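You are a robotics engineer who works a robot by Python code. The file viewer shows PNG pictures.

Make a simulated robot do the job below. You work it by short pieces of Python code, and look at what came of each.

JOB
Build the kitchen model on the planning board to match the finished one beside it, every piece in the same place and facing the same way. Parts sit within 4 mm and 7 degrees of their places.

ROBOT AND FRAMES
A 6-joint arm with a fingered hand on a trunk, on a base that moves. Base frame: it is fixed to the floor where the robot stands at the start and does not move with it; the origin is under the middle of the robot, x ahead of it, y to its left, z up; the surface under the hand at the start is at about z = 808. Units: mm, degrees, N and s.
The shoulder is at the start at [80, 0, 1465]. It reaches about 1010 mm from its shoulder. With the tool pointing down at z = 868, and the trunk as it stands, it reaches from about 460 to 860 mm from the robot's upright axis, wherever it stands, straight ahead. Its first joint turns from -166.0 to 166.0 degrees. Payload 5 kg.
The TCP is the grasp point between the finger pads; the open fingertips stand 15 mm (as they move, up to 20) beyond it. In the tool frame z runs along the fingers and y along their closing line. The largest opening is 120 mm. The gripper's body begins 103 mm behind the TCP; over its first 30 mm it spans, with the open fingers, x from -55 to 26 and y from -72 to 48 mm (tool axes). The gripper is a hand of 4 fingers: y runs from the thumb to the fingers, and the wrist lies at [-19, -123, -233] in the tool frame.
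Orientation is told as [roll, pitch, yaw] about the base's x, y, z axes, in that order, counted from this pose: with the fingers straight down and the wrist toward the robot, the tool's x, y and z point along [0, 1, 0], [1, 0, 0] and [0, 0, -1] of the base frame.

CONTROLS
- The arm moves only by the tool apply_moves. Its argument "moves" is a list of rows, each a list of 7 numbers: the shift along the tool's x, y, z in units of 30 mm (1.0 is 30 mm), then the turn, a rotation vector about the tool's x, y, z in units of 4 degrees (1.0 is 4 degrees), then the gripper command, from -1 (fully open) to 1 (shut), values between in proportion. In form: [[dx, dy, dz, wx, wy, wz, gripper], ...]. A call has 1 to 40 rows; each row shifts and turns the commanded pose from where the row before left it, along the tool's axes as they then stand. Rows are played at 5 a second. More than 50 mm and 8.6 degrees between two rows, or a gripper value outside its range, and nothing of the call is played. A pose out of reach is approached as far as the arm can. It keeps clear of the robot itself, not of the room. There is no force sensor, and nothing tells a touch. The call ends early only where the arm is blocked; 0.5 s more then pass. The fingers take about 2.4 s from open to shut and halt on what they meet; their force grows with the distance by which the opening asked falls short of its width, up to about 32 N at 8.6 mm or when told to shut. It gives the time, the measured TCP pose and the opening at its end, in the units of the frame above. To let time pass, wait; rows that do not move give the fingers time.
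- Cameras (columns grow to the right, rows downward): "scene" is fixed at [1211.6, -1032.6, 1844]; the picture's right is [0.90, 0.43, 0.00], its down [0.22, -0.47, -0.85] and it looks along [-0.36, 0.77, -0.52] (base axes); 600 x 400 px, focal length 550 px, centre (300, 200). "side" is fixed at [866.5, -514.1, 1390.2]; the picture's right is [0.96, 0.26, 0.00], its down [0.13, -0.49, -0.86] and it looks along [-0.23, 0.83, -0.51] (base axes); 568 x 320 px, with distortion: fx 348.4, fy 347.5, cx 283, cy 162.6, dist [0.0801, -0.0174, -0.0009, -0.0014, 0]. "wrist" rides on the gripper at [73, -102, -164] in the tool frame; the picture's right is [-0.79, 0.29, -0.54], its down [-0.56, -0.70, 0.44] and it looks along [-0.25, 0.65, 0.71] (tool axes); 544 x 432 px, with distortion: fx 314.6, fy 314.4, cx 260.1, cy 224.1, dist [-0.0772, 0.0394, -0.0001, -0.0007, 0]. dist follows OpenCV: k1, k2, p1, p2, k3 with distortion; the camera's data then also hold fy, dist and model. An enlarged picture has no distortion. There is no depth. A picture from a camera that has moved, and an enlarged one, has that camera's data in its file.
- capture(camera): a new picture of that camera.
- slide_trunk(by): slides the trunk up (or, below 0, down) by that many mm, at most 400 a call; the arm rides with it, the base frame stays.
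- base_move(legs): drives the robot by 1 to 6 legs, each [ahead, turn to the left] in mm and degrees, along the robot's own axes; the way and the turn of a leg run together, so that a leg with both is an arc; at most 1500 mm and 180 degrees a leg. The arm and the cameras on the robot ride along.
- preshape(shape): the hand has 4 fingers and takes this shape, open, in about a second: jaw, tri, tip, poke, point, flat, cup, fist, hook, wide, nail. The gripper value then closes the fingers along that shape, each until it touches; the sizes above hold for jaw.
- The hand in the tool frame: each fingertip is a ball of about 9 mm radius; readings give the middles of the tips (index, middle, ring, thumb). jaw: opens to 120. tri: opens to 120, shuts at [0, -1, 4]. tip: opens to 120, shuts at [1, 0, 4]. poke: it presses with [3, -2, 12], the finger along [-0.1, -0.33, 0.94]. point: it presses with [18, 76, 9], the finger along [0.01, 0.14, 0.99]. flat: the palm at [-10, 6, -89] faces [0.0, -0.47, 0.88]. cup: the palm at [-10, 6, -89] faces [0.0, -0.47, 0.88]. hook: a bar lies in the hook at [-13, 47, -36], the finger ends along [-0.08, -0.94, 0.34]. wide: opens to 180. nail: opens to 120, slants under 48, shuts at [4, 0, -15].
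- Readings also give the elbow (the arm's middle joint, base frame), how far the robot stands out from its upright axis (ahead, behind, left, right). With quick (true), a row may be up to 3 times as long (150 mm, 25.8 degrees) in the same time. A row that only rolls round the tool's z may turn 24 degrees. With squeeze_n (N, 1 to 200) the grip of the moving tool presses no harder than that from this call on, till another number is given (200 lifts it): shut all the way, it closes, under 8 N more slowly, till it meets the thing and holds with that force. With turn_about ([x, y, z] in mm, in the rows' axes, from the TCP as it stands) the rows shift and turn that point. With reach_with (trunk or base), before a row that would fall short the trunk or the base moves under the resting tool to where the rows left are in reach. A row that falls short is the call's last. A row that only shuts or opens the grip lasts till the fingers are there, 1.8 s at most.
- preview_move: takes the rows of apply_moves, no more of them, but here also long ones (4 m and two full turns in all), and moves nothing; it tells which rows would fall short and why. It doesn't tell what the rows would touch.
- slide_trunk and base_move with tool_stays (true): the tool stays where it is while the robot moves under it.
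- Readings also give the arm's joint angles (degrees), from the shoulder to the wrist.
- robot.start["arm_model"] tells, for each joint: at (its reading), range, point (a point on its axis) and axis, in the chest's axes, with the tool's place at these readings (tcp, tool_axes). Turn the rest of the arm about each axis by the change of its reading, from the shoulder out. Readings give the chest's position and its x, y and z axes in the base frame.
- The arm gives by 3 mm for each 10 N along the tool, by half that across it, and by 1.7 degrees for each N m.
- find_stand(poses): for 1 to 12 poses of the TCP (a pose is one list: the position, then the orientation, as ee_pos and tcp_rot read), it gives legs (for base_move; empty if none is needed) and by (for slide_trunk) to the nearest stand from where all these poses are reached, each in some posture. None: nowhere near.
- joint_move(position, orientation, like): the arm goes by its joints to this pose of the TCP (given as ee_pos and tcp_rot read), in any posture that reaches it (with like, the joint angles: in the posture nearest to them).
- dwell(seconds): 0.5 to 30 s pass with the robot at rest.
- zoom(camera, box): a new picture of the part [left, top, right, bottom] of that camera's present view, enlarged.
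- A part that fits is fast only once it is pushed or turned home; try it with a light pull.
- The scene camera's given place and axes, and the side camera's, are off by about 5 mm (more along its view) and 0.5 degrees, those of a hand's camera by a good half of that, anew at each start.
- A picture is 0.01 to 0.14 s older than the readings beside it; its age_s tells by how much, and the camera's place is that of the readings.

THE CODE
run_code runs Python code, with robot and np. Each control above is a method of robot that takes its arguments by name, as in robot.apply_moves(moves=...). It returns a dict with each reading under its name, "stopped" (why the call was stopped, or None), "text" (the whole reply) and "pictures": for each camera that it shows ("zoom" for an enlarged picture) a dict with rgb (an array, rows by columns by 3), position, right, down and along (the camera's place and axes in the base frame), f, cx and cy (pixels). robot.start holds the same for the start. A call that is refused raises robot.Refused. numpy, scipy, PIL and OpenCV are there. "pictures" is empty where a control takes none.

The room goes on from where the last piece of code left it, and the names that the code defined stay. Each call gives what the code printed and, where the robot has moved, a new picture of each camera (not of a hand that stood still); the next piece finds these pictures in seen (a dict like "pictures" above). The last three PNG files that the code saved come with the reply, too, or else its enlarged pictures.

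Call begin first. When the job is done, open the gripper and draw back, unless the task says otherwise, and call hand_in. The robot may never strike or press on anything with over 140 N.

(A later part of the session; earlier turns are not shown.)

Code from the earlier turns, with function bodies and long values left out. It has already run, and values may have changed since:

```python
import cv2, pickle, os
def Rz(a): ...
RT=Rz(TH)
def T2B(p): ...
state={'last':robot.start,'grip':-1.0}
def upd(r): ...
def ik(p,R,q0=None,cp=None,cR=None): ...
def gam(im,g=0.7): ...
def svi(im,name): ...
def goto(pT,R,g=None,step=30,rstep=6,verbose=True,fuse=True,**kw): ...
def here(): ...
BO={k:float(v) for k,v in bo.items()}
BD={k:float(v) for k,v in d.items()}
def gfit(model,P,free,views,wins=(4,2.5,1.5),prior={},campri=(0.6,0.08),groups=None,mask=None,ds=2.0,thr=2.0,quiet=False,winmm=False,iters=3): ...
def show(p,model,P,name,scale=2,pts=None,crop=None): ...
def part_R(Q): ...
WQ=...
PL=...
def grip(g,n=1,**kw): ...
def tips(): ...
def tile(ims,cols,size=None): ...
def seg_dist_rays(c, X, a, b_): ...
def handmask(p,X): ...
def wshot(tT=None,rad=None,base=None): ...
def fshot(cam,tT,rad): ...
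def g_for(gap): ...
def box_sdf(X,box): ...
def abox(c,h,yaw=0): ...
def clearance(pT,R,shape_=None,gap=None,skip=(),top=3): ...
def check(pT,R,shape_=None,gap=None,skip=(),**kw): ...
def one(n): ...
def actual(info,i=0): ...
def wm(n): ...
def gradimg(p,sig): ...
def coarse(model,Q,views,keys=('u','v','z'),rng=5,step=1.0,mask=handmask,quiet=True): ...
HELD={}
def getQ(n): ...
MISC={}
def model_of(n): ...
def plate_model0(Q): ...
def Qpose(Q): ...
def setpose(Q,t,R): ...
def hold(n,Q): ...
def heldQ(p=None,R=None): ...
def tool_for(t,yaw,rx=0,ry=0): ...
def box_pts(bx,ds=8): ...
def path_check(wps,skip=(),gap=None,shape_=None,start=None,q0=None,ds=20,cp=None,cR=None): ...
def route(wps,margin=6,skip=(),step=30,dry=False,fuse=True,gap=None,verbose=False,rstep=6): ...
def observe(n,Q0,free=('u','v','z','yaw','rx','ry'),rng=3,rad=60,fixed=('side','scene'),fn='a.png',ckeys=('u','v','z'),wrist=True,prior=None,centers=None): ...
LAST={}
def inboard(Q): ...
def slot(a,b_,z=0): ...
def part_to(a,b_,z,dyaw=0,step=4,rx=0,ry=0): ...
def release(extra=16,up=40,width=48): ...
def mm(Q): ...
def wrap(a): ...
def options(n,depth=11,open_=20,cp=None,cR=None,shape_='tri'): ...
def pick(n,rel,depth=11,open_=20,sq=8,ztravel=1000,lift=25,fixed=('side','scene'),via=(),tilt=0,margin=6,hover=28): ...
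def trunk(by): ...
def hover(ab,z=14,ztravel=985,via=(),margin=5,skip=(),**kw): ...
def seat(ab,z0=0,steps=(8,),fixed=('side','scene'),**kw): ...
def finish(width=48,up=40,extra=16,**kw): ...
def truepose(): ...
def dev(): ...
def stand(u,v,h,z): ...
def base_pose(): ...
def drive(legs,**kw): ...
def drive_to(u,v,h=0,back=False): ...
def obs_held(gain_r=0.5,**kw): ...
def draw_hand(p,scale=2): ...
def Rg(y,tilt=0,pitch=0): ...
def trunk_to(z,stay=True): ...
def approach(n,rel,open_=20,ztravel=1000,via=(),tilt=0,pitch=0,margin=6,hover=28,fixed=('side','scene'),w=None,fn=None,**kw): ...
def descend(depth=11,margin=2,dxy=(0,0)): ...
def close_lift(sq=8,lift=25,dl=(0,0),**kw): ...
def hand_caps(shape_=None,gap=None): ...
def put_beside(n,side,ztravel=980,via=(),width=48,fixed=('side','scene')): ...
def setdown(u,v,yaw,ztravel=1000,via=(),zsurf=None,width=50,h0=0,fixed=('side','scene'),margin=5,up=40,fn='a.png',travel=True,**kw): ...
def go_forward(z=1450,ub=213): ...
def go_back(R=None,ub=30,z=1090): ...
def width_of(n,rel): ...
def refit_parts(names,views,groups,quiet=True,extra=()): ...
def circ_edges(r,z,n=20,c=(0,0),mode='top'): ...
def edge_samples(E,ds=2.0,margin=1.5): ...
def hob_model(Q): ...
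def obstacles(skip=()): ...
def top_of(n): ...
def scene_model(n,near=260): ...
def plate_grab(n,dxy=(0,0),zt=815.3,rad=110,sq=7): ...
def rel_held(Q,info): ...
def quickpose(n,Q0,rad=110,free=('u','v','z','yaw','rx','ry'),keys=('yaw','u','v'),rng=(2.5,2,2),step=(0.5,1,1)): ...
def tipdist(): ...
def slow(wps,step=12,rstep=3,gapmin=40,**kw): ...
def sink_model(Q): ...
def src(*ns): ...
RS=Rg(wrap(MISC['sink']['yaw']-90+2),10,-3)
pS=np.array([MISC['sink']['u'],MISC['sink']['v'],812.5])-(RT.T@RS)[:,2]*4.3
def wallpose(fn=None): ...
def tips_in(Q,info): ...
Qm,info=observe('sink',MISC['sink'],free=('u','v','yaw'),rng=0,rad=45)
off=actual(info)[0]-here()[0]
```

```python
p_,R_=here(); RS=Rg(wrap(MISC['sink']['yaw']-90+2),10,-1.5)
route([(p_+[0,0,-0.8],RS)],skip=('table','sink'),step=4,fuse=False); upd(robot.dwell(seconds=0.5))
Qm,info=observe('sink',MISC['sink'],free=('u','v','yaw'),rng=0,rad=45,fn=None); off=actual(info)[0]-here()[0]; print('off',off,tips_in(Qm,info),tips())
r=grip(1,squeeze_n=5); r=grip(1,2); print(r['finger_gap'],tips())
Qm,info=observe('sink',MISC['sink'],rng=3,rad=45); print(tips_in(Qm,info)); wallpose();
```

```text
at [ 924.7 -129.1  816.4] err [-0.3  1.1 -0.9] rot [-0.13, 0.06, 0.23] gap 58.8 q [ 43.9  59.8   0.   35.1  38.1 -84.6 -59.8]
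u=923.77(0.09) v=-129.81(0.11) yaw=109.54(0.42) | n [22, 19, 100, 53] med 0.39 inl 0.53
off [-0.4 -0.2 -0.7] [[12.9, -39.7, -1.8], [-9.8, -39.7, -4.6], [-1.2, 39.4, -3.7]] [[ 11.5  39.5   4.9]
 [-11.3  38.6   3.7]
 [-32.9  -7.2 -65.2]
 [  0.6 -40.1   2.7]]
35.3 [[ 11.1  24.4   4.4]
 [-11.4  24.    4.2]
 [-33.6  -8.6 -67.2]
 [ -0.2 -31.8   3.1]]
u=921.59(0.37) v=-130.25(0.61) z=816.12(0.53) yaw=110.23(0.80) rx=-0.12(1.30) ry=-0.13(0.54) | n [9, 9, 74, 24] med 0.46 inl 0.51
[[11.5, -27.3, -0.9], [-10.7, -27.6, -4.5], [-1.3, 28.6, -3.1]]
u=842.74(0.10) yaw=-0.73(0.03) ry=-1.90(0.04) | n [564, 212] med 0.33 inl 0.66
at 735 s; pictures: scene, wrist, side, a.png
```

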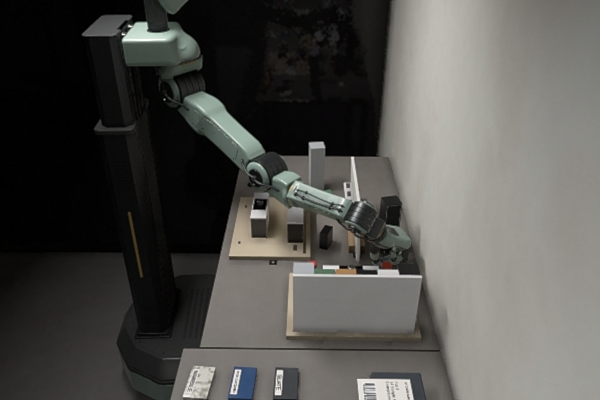

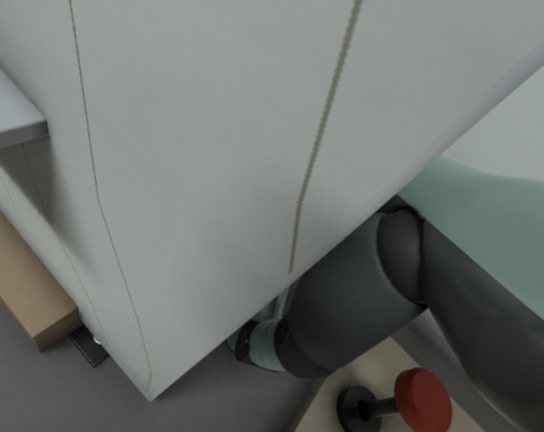

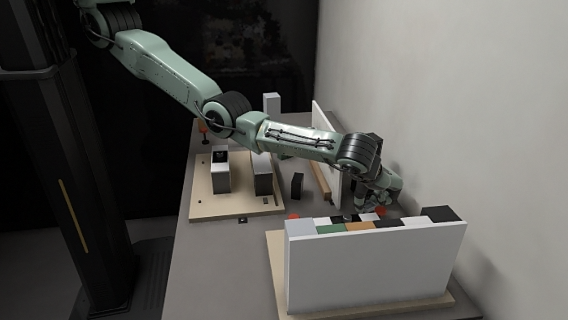

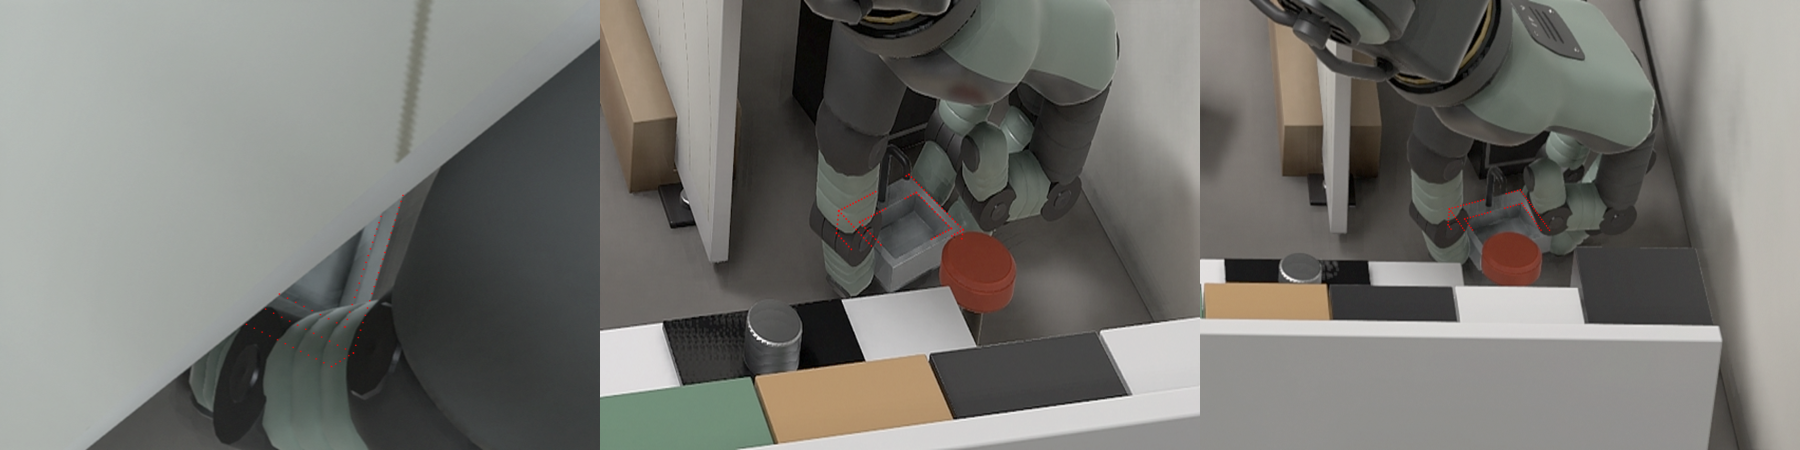

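```python
Qm.update(z=816.7,rx=0,ry=0); hold('sink',Qm)
p_,R_=here(); goto(p_+[0,-4,14],R_,step=4,fuse=False); upd(robot.dwell(seconds=1.0)); print(state['last']['finger_gap'])
svi(tile([gam(fshot('side',[923,-134,830],45)['rgb']),gam(fshot('scene',[923,-134,830],45)['rgb'])],2,(900,560)),'b.png')
```

```text
at [ 925.1 -136.   831.4] err [ 0.1 -1.9  0.1] rot [-0.19, -0.07, 0.13] gap 34.8 q [ 44.1  60.9   0.   34.9  38.2 -85.5 -59.4]
34.8
at 737 s; pictures: scene, wrist, side, b.png
```

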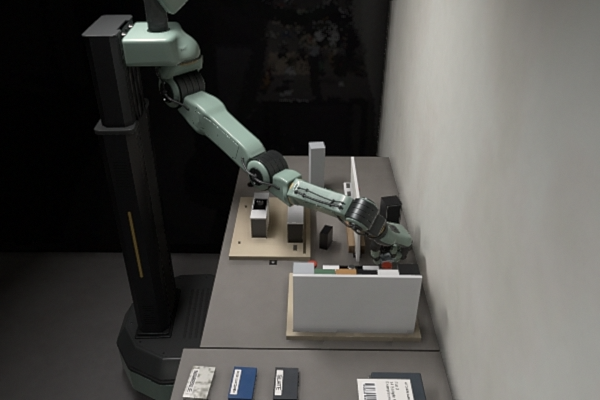

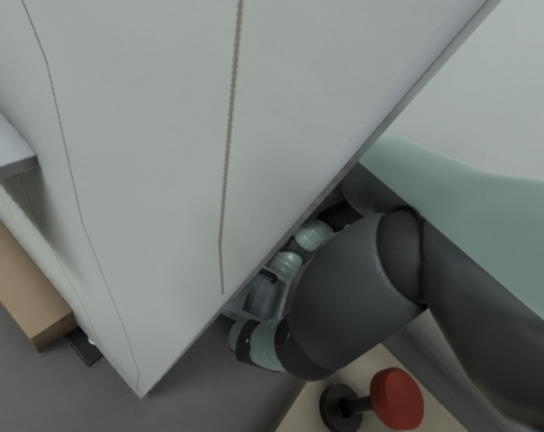

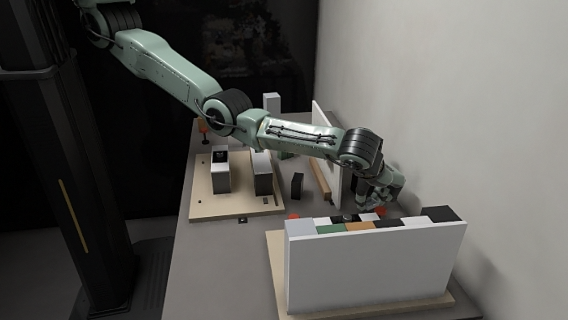

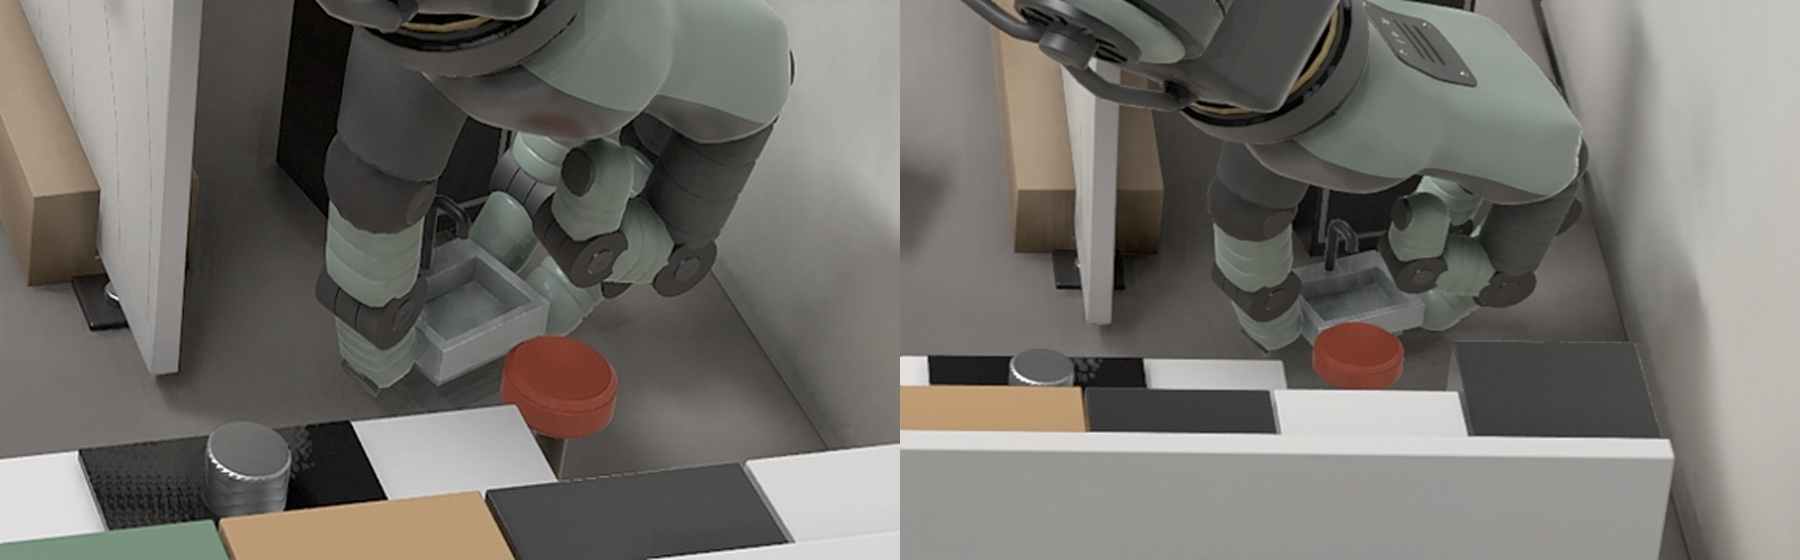

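```python
p_,R_=here()
slow([(p_+[0,-8,45],R_),([915,-168,915],R_)],gapmin=28,step=10); upd(robot.dwell(seconds=0.5))
Qh=obs_held(gain_r=1,rng=3,rad=45); print(tips_in(Qh,LAST['info']),state['last']['finger_gap']); wallpose();
```

```text
at [ 924.7 -142.6  875.1] err [-0.4 -0.5 -1.2] rot [-0.09, -0.04, 0.13] gap 34.8 q [ 44.6  63.2   0.   37.7  38.2 -89.7 -56.7]
at [ 915.8 -169.1  913.9] err [ 0.8 -1.1 -1.1] rot [0.0, 0.0, 0.34] gap 35.3 q [ 46.7  68.1   0.   33.8  38.6 -91.8 -57.6]
u=911.74(0.10) v=-169.36(0.14) z=913.53(0.11) yaw=110.85(0.12) rx=0.56(0.21) ry=0.30(0.22) | n [540, 120, 295, 193] med 0.40 inl 0.55
  pred [339.24, -221.65, 98.87, 111.06, 0.0, 0.0] meas [339.25, -222.69, 98.19, 111.62, 0.56, 0.3]
[[10.8, -28.3, -1.6], [-10.8, -27.7, -5.9], [-1.4, 27.7, -4.3]] 35.3
u=842.73(0.08) yaw=-0.72(0.02) ry=-1.92(0.03) | n [887, 290] med 0.24 inl 0.77
at 740 s; pictures: scene, wrist, side, a.png
```

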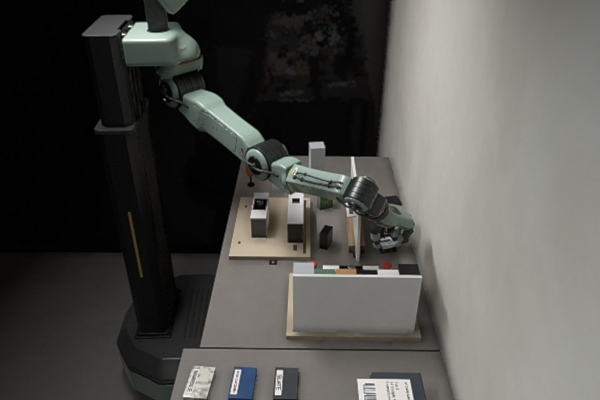

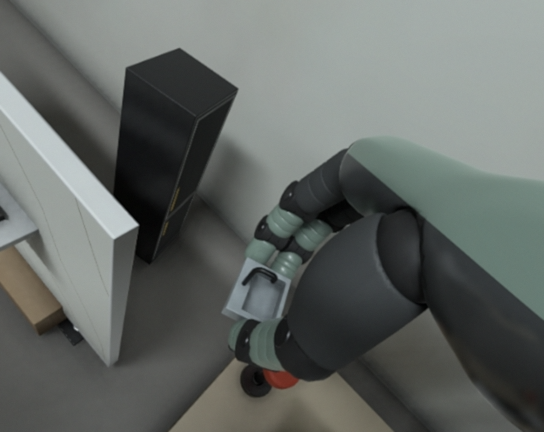

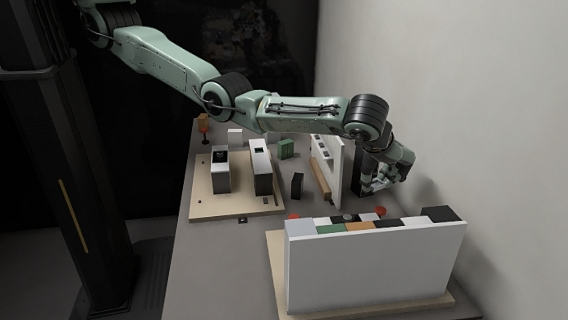

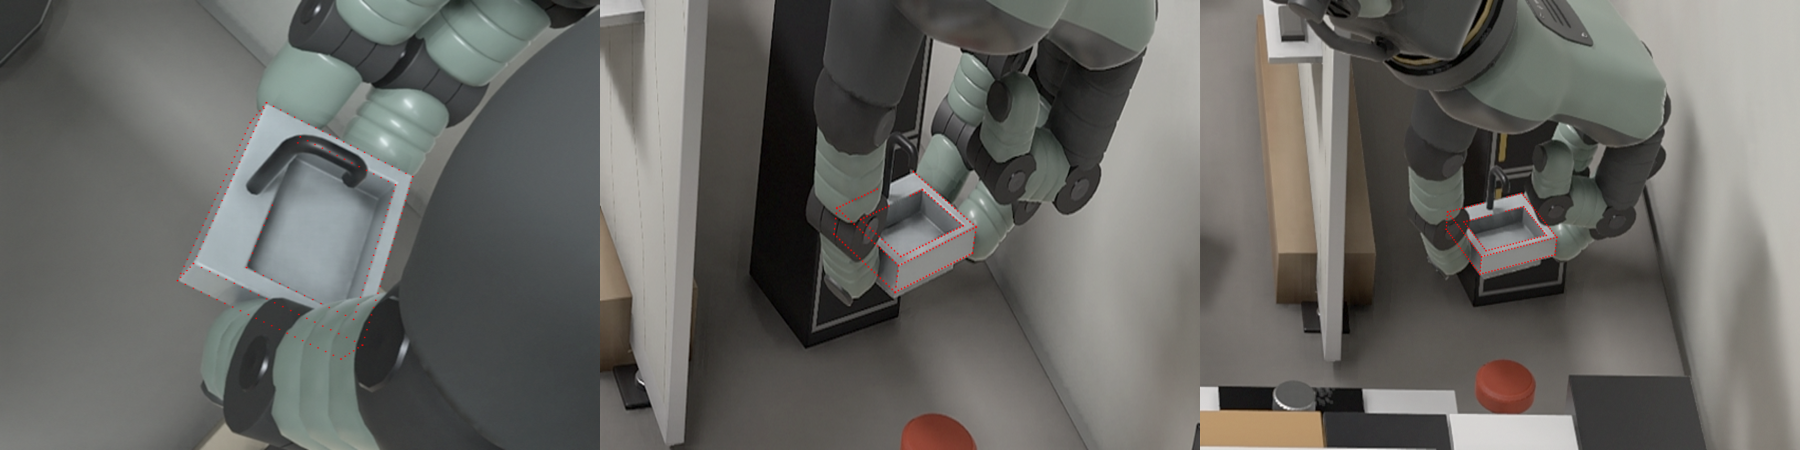

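```python
p_,R_=here()
slow([([850,-185,960],R_)],gapmin=28,step=15)
trunk_to(1440)
R_=here()[1]
slow([([770,-170,990],R_)],gapmin=28,step=15)
C=PL['counter']; hc=Qpose(C)[0]+part_R(C)@[C['ha'],C['hb'],0]; print('hole',hc,inboard({**C,'u':hc[0],'v':hc[1]}))
pt,Rt_=tool_for(hc+[0,0,17],C['yaw']); c,h=base_pose()
for ub in (c[0],160,100,30):
  for z in (1450,1550):
    S=stand(ub,c[1],h,z); q,e,pts=ik(T2B(pt+[0,0,70]),Rt_,[-30,25,0,90,0,-80,70],S['cp'],S['cR'])
    print(round(ub),z,path_check([(pt,Rt_)],skip=('table','counter'),start=(pt+[0,0,70],Rt_),q0=q,**S))
```

```text
at [ 849.3 -184.8  957.4] err [-0.7  0.2 -2.6] rot [-0.09, -0.04, 0.07] gap 34.9 q [  51.3   62.     0.    54.7   41.1 -105.9  -51.5]
chest [92.8, 300.3, 1437.5] tcp [ 849.2 -184.8  957.2] [51.3, 57.3, 0.0, 27.7, 39.7, -81.6, -71.9]
at [ 770.3 -169.3  990.4] err [0.3 0.7 0.4] rot [-0.11, -0.26, 0.09] gap 34.4 q [  55.9   41.6    0.    64.4   40.3 -100.4  -62. ]
hole [652.7  83.1 891.8] [76.84, 26.27, 76.48, 0.13, 0.0, 0.0]
211 1450 {'e': 0.0, 'dq': np.float64(3.4), 'clear': [(8.1, 'hand', 'dish', 0), (8.7, 'hand', 'green', 0), (9.0, 'hand', 'orange', 0), (13.2, 'held', 'green', 0)], 'q': array([  7.7,  -9.4,   0. , 121. , -38.2, -95.6,  78.9]), 'q6': (np.float64(-102.2), np.float64(-95.6)), 'elb': np.float64(121.0)}
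211 1550 {'e': 0.0, 'dq': np.float64(3.9), 'clear': [(8.1, 'hand', 'dish', 0), (8.7, 'hand', 'green', 0), (9.0, 'hand', 'orange', 0), (13.2, 'held', 'green', 0)], 'q': array([  7.7, -11. ,   0. , 105.5, -38.4, -82.2,  89.4]), 'q6': (np.float64(-88.3), np.float64(-82.2)), 'elb': np.float64(105.5)}
160 1450 {'e': 0.0, 'dq': np.float64(3.2), 'clear': [(8.1, 'hand', 'dish', 0), (8.7, 'hand', 'green', 0), (9.0, 'hand', 'orange', 0), (13.2, 'held', 'green', 0)], 'q': array([  7. ,  -2.3,   0. , 113.9, -38.4, -96.1,  79.4]), 'q6': (np.float64(-102.4), np.float64(-96.1)), 'elb': np.float64(113.9)}
160 1550 {'e': 0.0, 'dq': np.float64(3.9), 'clear': [(8.1, 'hand', 'dish', 0), (8.7, 'hand', 'green', 0), (9.0, 'hand', 'orange', 0), (13.2, 'held', 'green', 0)], 'q': array([  7. ,  -3.9,   0. ,  98.7, -38.5, -82.8,  89.8]), 'q6': (np.float64(-89.0), np.float64(-82.8)), 'elb': np.float64(98.7)}
100 1450 {'e': 0.0, 'dq': np.float64(3.0), 'clear': [(8.1, 'hand', 'dish', 0), (8.7, 'hand', 'green', 0), (9.0, 'hand', 'orange', 0), (13.2, 'held', 'green', 0)], 'q': array([  6.3,   5.9,   0. , 104.5, -38.5, -95.4,  80.6]), 'q6': (np.float64(-101.4), np.float64(-95.4)), 'elb': np.float64(104.5)}
100 1550 {'e': 0.0, 'dq': np.float64(4.0), 'clear': [(8.1, 'hand', 'dish', 0), (8.7, 'hand', 'green', 0), (9.0, 'hand', 'orange', 0), (13.2, 'held', 'green', 0)], 'q': array([  6.3,   4.5,   0. ,  89.3, -38.7, -82.4,  90.9]), 'q6': (np.float64(-88.5), np.float64(-82.4)), 'elb': np.float64(89.3)}
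30 1450 {'e': 0.0, 'dq': np.float64(3.0), 'clear': [(8.1, 'hand', 'dish', 0), (8.7, 'hand', 'green', 0), (9.0, 'hand', 'orange', 0), (13.2, 'held', 'green', 0)], 'q': array([  5.8,  15.5,   0. ,  91.6, -38.5, -93.2,  83. ]), 'q6': (np.float64(-98.9), np.float64(-93.2)), 'elb': np.float64(91.6)}
30 1550 {'e': 0.0, 'dq': np.float64(4.3), 'clear': [(8.1, 'hand', 'dish', 0), (8.7, 'hand', 'green', 0), (9.0, 'hand', 'orange', 0), (13.2, 'held', 'green', 0)], 'q': array([  5.8,  14.9,   0. ,  75.6, -39.1, -80.2,  93.4]), 'q6': (np.float64(-86.4), np.float64(-80.2)), 'elb': np.float64(75.6)}
at 748 s; pictures: scene, wrist, side
```

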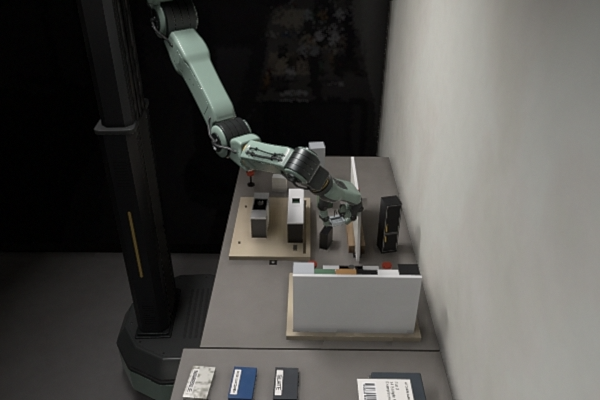

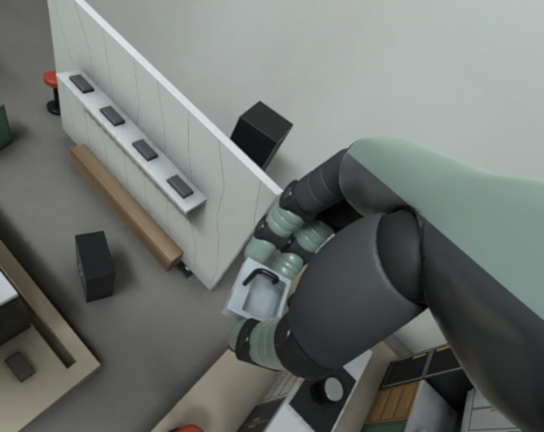

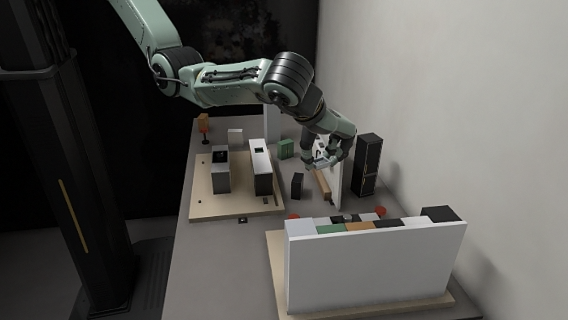

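```python
p1,R1=tool_for([720,-120,975],50)
slow([(p1,R1)],gapmin=28,step=15,rstep=5)
trunk_to(1545)
p2,R2=tool_for([690,-30,965],C['yaw']); p3,R3=tool_for(hc+[0,0,65],C['yaw']); p4,R4=tool_for(hc+[0,0,32],C['yaw'])
slow([(p2,R2),(p3,R3),(p4,R4)],gapmin=28,step=15,rstep=5); upd(robot.dwell(seconds=0.5))
Qh=obs_held(gain_r=1,rng=3,rad=45); print(tips_in(Qh,LAST['info']),state['last']['finger_gap'])
```

```text
at [ 724.6 -123.   979.1] err [ 2.  -0.5  2.8] rot [0.2, -0.08, -0.27] gap 34.0 q [ 50.5  13.2   0.  109.4  13.7 -84.6  -1.5]
chest [93.1, 300.6, 1542.8] tcp [ 724.9 -122.3  977.5] [50.5, 8.7, 0.0, 96.5, 14.8, -67.8, -6.0]
at [689.3 -33.3 967.2] err [-0.5  0.3  0.9] rot [-0.24, -0.0, -0.43] gap 34.6 q [ 25.   -1.5   0.  106.8 -32.6 -81.   69.4]
at [651.7  77.5 958.5] err [-0.8 -2.   0.4] rot [0.06, -0.0, 0.27] gap 34.7 q [  8.1 -10.8   0.  114.6 -37.7 -89.   83.2]
at [652.7  81.9 925.6] err [0.2 2.4 0.5] rot [0.16, -0.0, 0.17] gap 34.7 q [  7.8 -11.1   0.  109.3 -37.9 -84.8  87. ]
u=653.06(0.09) v=84.15(0.30) z=924.75(0.50) yaw=-0.18(0.12) rx=-1.17(0.45) ry=-0.60(0.29) | n [1453, 652, 920, 1408] med 0.41 inl 0.58
  pred [76.88, 26.88, 108.6, 0.17, 0.04, -0.0] meas [77.18, 27.32, 109.41, 0.59, -1.17, -0.6]
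[[12.2, -27.4, -2.5], [-10.6, -28.0, -4.4], [-0.5, 28.7, -2.6]] 34.7
at 760 s; pictures: scene, wrist, side, a.png
```

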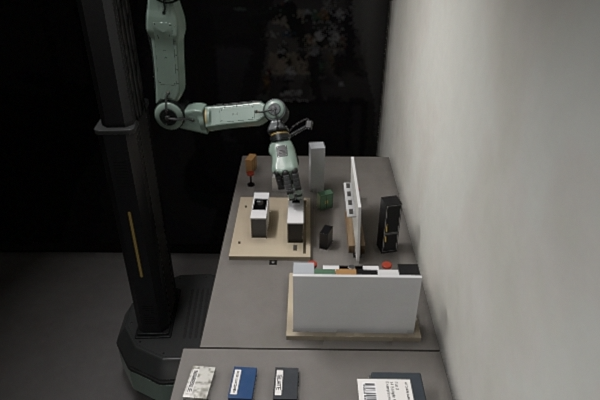

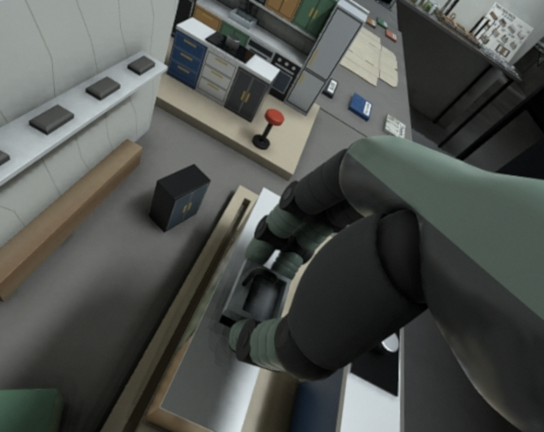

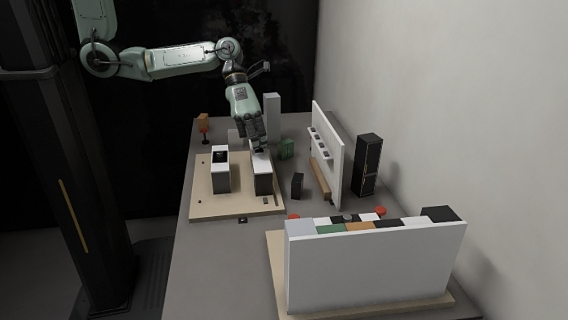

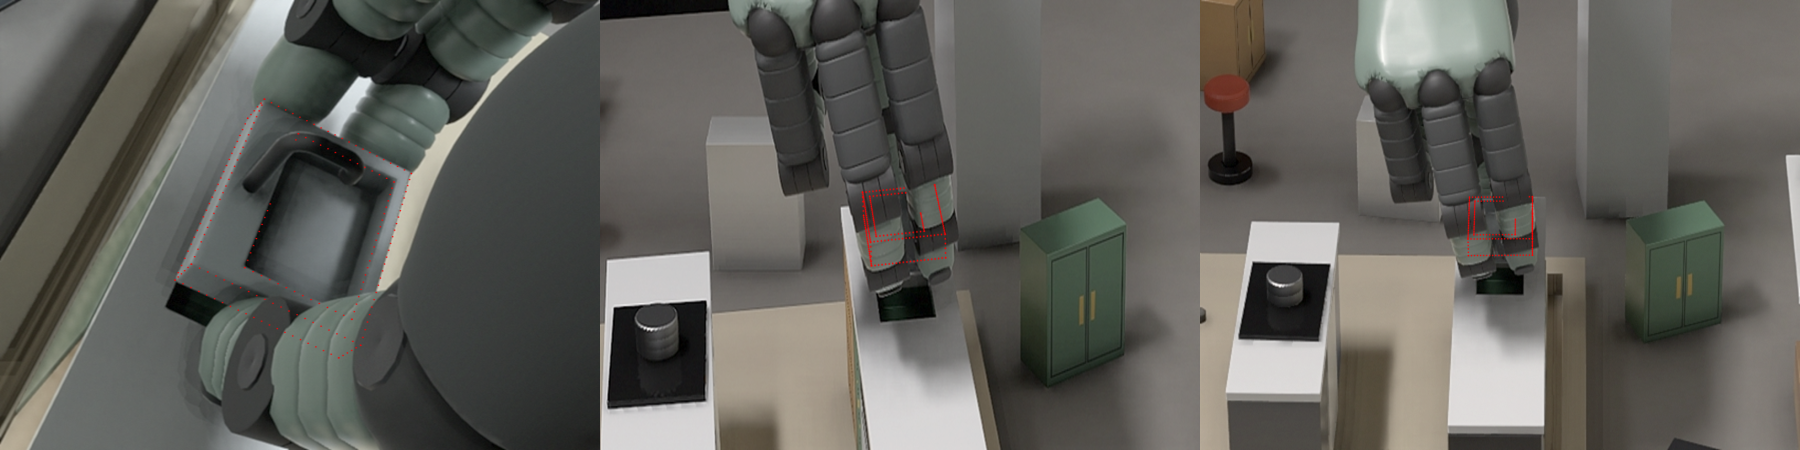

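```python
Qf=dict(Qh); Qf.update(v=Qh['v']+0.4,z=Qh['z']+0.7,rx=-0.2,ry=-0.3); hold('sink',Qf)
part_to(76.84,26.27,76.5+16.8+5,dyaw=0.13,step=4)
Qh=obs_held(gain_r=0.3,rng=2,rad=45,prior={'rx':0.3,'ry':0.3,'yaw':1,'z':0.3},fn=None); print(tips_in(Qh,LAST['info']),state['last']['finger_gap'])
m,m1=scene_model('sink')
svi(tile([show(LAST['info']['cams'][1],m,Qh,None),gam(fshot('side',hc,25)['rgb']),gam(fshot('scene',hc,25)['rgb'])],3,(660,480)),'a.png')
```

```text
u=653.72(0.06) v=81.84(0.18) z=913.58(0.25) yaw=-1.69(0.12) rx=0.04(0.22) ry=-0.30(0.22) | n [1384, 622, 910, 1437] med 0.42 inl 0.57
  pred [76.84, 26.27, 98.3, 0.13, 0.0, 0.0] meas [77.88, 25.03, 98.24, -0.92, 0.04, -0.3]
[[11.9, -28.0, -3.3], [-10.2, -28.8, -6.1], [-1.1, 27.7, -5.2]] 33.4
at 761 s; pictures: scene, wrist, side, a.png
```

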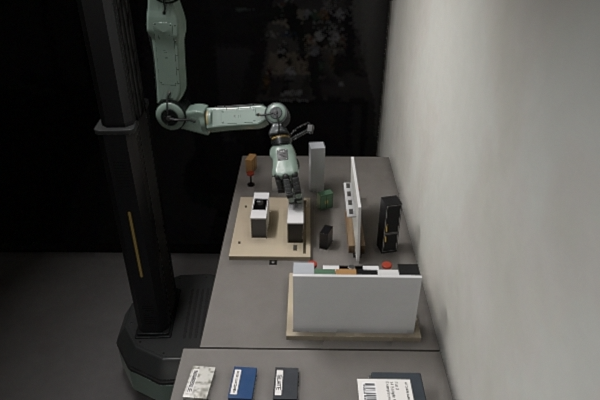

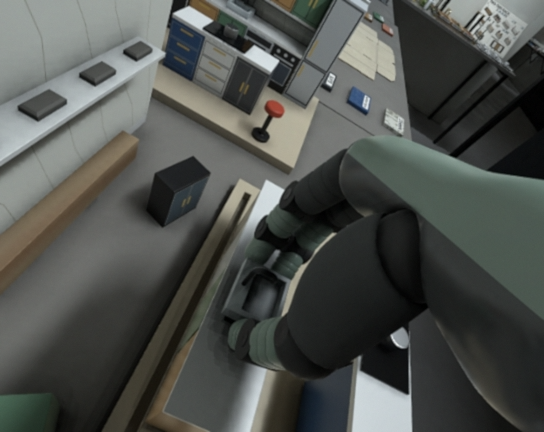

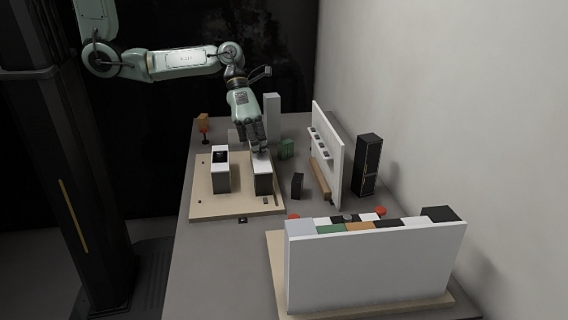

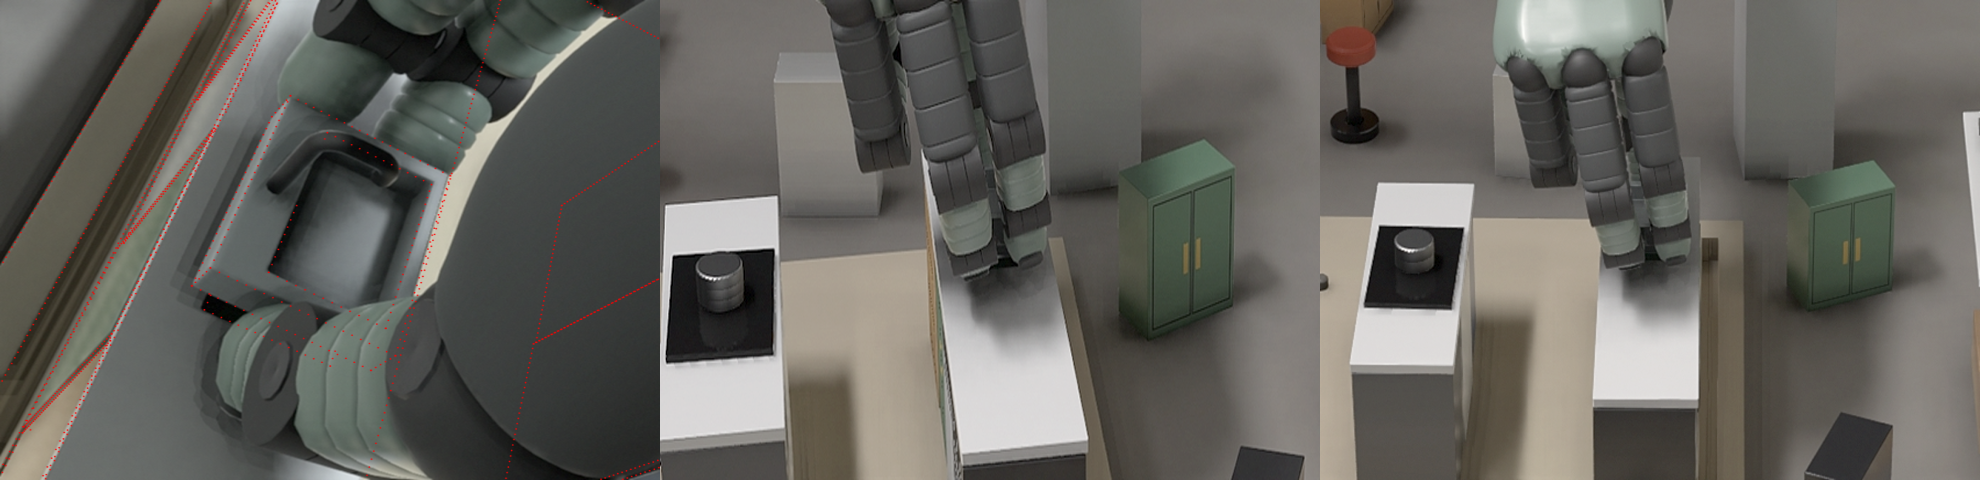

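```python
Qf=dict(Qh); Qf.update(v=Qh['v']-0.3,z=Qh['z']-0.7,rx=0,ry=0); hold('sink',Qf)
part_to(76.84,26.27,76.5+16.5,dyaw=0.13,step=3)
Qh,info=observe('sink',heldQ(),rng=2,rad=45,prior={'rx':0.3,'ry':0.3,'yaw':1,'z':0.3},fn=None); print(inboard(Qh),tips_in(Qh,LAST['info']),state['last']['finger_gap'],tips())
m,m1=scene_model('sink')
svi(tile([show(LAST['info']['cams'][1],m,Qh,None),gam(fshot('side',hc,25)['rgb']),gam(fshot('scene',hc,25)['rgb'])],3,(660,480)),'a.png')
```

```text
u=651.25(0.06) v=82.50(0.17) z=910.44(0.24) yaw=0.59(0.13) rx=-0.02(0.22) ry=-0.14(0.24) | n [1430, 583, 1035, 1436] med 0.39 inl 0.60
[75.4, 25.64, 95.1, 1.36, -0.02, -0.14] [[11.2, -26.9, -2.1], [-10.0, -28.0, -5.6], [-1.6, 27.8, -2.9]] 35.4 [[ 11.2  23.2   4.8]
 [-10.3  24.1   4.8]
 [-32.2  -5.9 -75.6]
 [ -1.1 -31.5   1.7]]
at 763 s; pictures: scene, wrist, side, a.png
```

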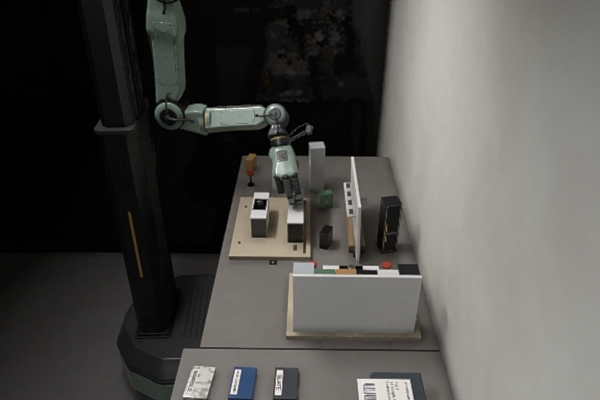

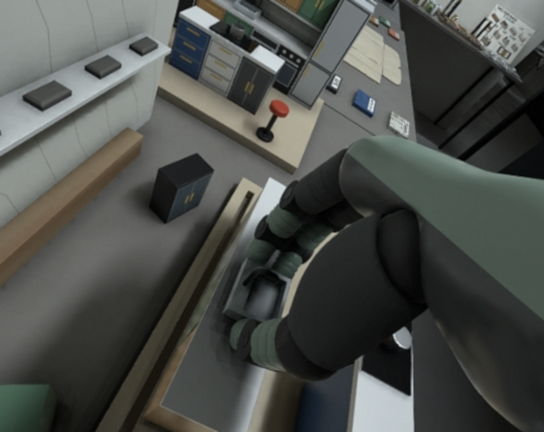

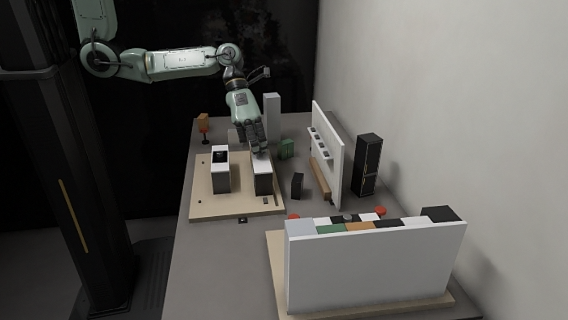

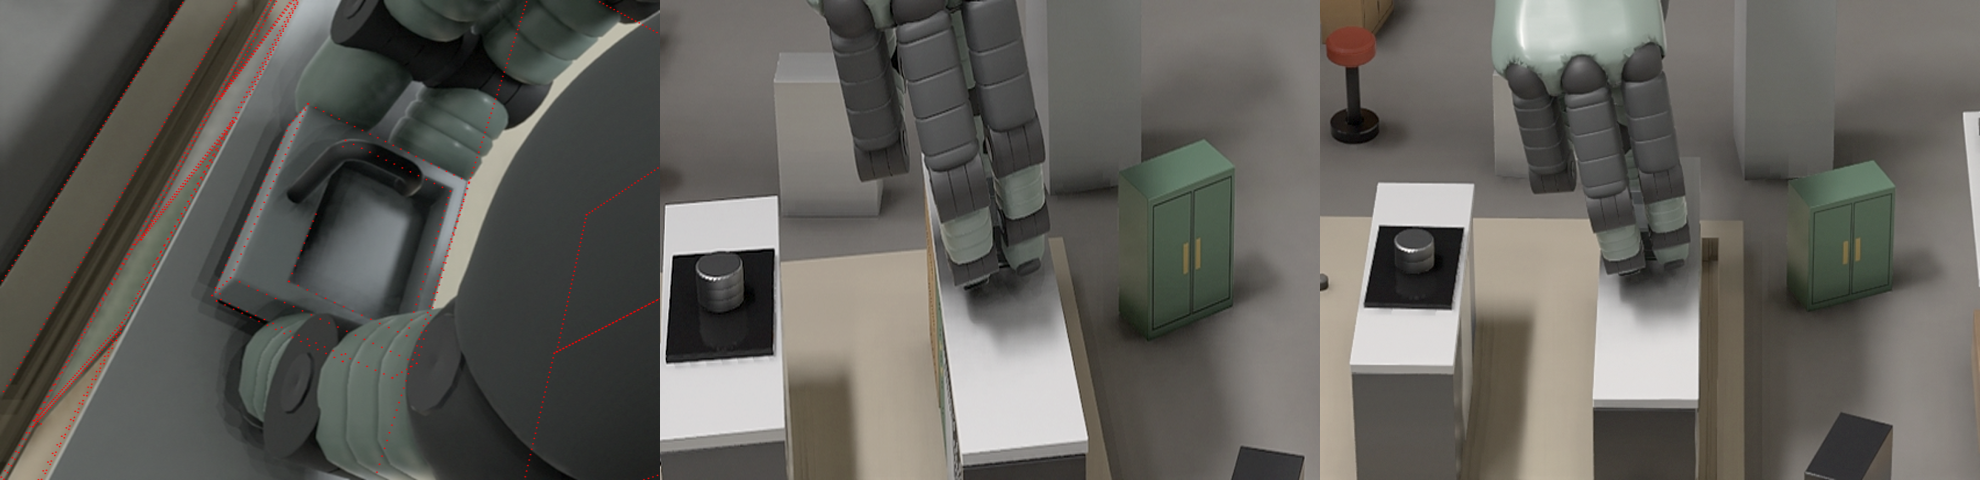

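```python
def nudge(d,dyaw=0,step=3):
    p_,R_=here(); Q=heldQ() if HELD else None
    if Q is not None and dyaw:
        t=Qpose(Q)[0]; p_=t+Rz(dyaw)@(p_-t)
    goto(p_+Rz(BO['yaw'])@np.array(d,float),Rz(dyaw)@R_,step=step,fuse=False,verbose=False); upd(robot.dwell(seconds=0.5))
nudge([0.8,0.3,-2.0],-0.5)
Qh,info=observe('sink',heldQ(),rng=2,rad=45,prior={'rx':0.3,'ry':0.3,'yaw':1,'z':0.3}); print(inboard(Qh),tips_in(Qh,LAST['info']),state['last']['finger_gap'],tips())
```

```text
u=651.79(0.06) v=81.91(0.20) z=908.43(0.26) yaw=-0.41(0.15) rx=-0.10(0.24) ry=-0.25(0.25) | n [1437, 610, 985, 1450] med 0.37 inl 0.62
[75.95, 25.07, 93.09, 0.36, -0.1, -0.25] [[11.4, -26.1, -1.4], [-9.8, -27.0, -4.0], [-0.2, 27.7, -2.8]] 35.8 [[ 11.2  23.2   4.8]
 [-10.2  23.9   3.9]
 [-32.2  -5.9 -75.6]
 [  0.2 -30.7   2.7]]
at 764 s; pictures: scene, wrist, side, a.png
```

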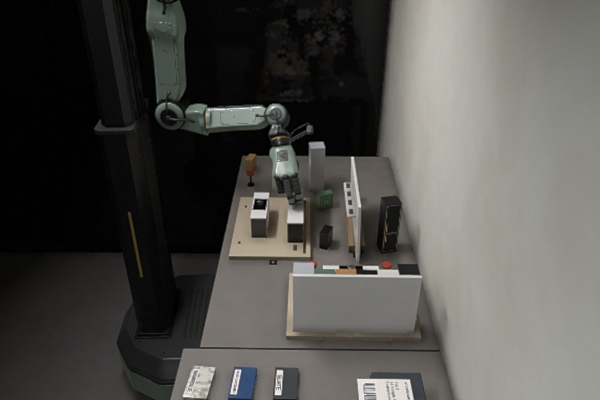

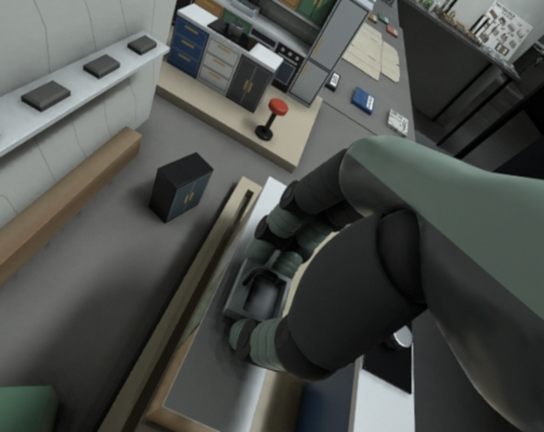

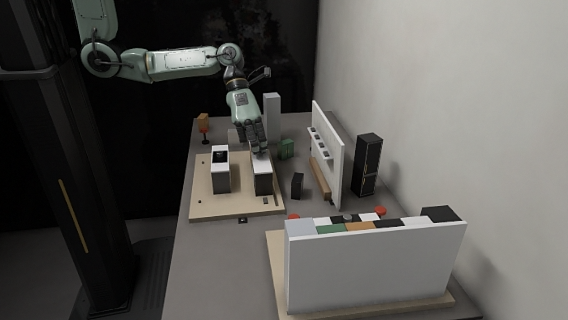

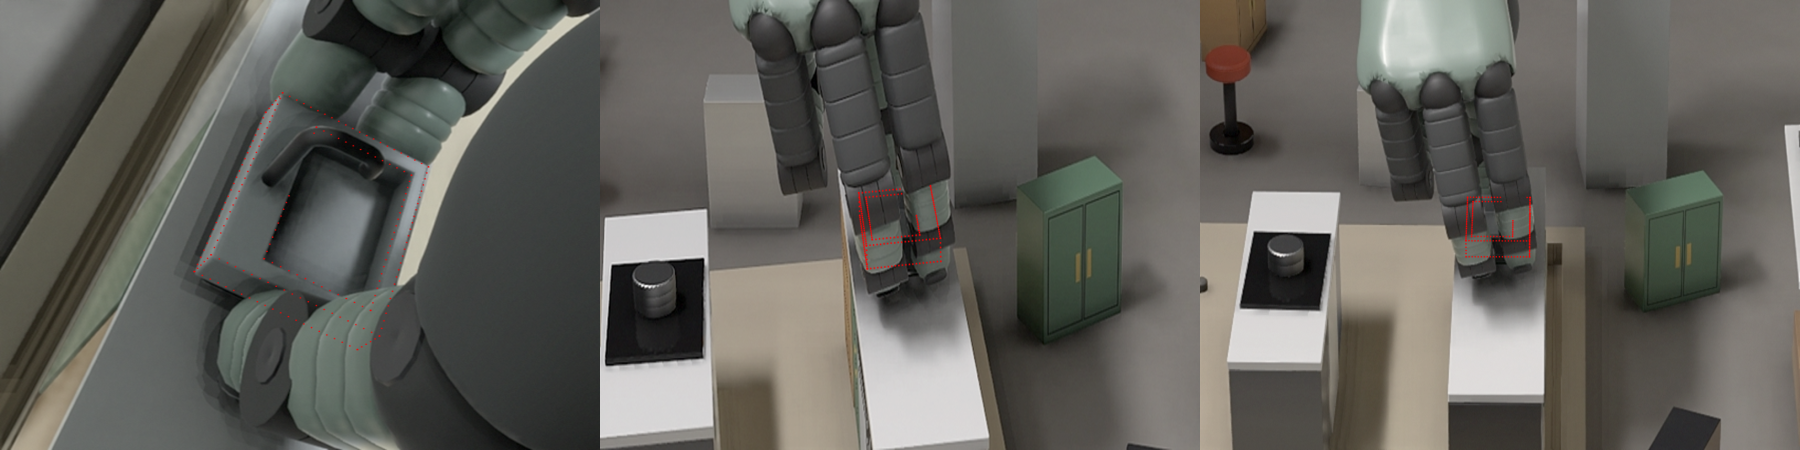

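```python
nudge([0.5,0.7,-0.8],0)
Qh,info=observe('sink',heldQ(),rng=2,rad=45,prior={'rx':0.3,'ry':0.3,'yaw':1,'z':0.3},fn=None); print(inboard(Qh),tips_in(Qh,LAST['info']),state['last']['finger_gap'])
m_=inboard(Qh)
if abs(m_[0]-76.84)<1.2 and abs(m_[1]-26.0)<1.3:
    HELD.clear(); MISC['sink'].update(Qh); MISC['sink']['z']=BO['z']+85.5
    grip(g_for(50)); upd(robot.dwell(seconds=0.5))
    p_,R_=here(); goto(p_+[0,0,50],R_,step=8,fuse=False); upd(robot.dwell(seconds=0.5))
    Qs,info=observe('sink',MISC['sink'],rng=4,rad=45); print(inboard(Qs))
```

```text
u=651.72(0.06) v=82.19(0.22) z=907.42(0.26) yaw=-0.34(0.16) rx=0.13(0.28) ry=-0.39(0.24) | n [1463, 602, 975, 1459] med 0.37 inl 0.61
[75.87, 25.34, 92.08, 0.43, 0.13, -0.39] [[11.7, -26.2, -0.0], [-9.6, -27.2, -2.5], [-1.1, 28.0, -2.3]] 35.7
at [652.4  82.3 955.6] err [-0.1  1.1 -0.5] rot [0.32, 0.1, -0.08] gap 51.2 q [  7.7 -10.4   0.  114.1 -37.4 -89.8  83.4]
u=653.34(0.04) v=82.17(0.08) z=901.75(0.07) yaw=-0.96(0.14) rx=0.60(0.17) ry=0.27(0.30) | n [1487, 573, 1376, 1693] med 0.37 inl 0.60
[77.5, 25.35, 86.41, -0.19, 0.6, 0.27]
at 769 s; pictures: scene, wrist, side, a.png
```

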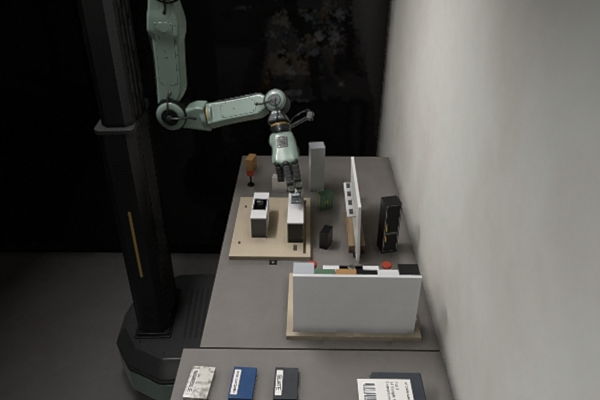

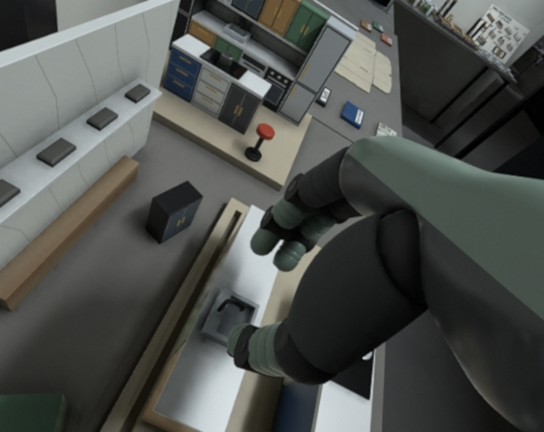

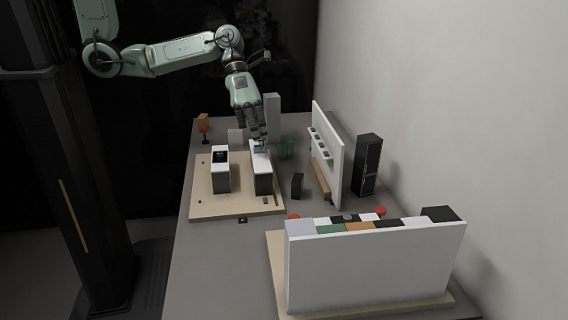

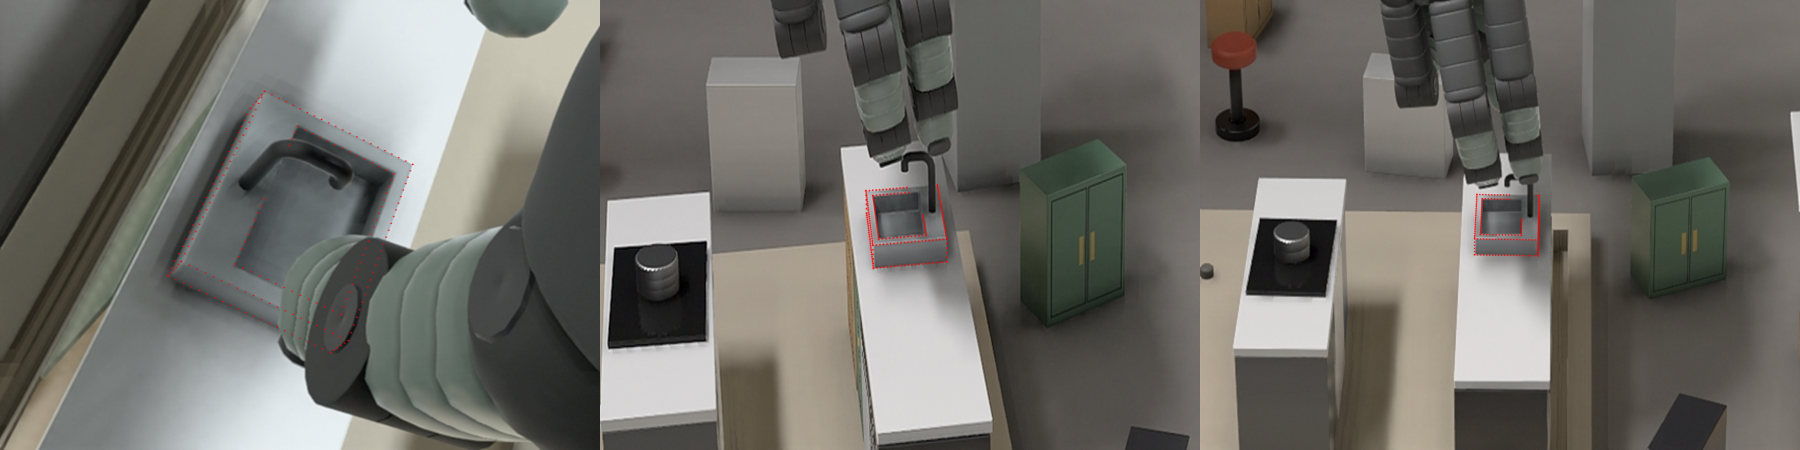

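```python
MISC['sink'].update(Qs)
ims=[gam(fshot(c,t,15)['rgb']) for c in ('side','scene') for t in ([842,-129,812],slot(106,-150,0))]
svi(tile(ims,2,(900,560)),'a.png')
b=wshot(); z=wshot(slot(106,-110,0),40,b); svi(gam(cv2.resize(z['rgb'],None,fx=2,fy=2,interpolation=cv2.INTER_CUBIC)),'b.png')
print(BD); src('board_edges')
```

```text
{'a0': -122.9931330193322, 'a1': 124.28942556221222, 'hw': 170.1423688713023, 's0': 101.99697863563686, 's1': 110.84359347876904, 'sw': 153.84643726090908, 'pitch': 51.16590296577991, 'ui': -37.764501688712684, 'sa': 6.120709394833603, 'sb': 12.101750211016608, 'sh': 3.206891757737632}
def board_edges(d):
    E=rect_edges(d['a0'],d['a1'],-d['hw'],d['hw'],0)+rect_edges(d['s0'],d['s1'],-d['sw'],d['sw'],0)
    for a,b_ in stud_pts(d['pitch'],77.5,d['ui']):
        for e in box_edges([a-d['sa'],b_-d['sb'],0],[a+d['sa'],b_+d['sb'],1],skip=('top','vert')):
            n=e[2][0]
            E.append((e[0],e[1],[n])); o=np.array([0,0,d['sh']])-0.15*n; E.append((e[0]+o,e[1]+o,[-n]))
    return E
at 769 s; pictures: a.png, b.png
```

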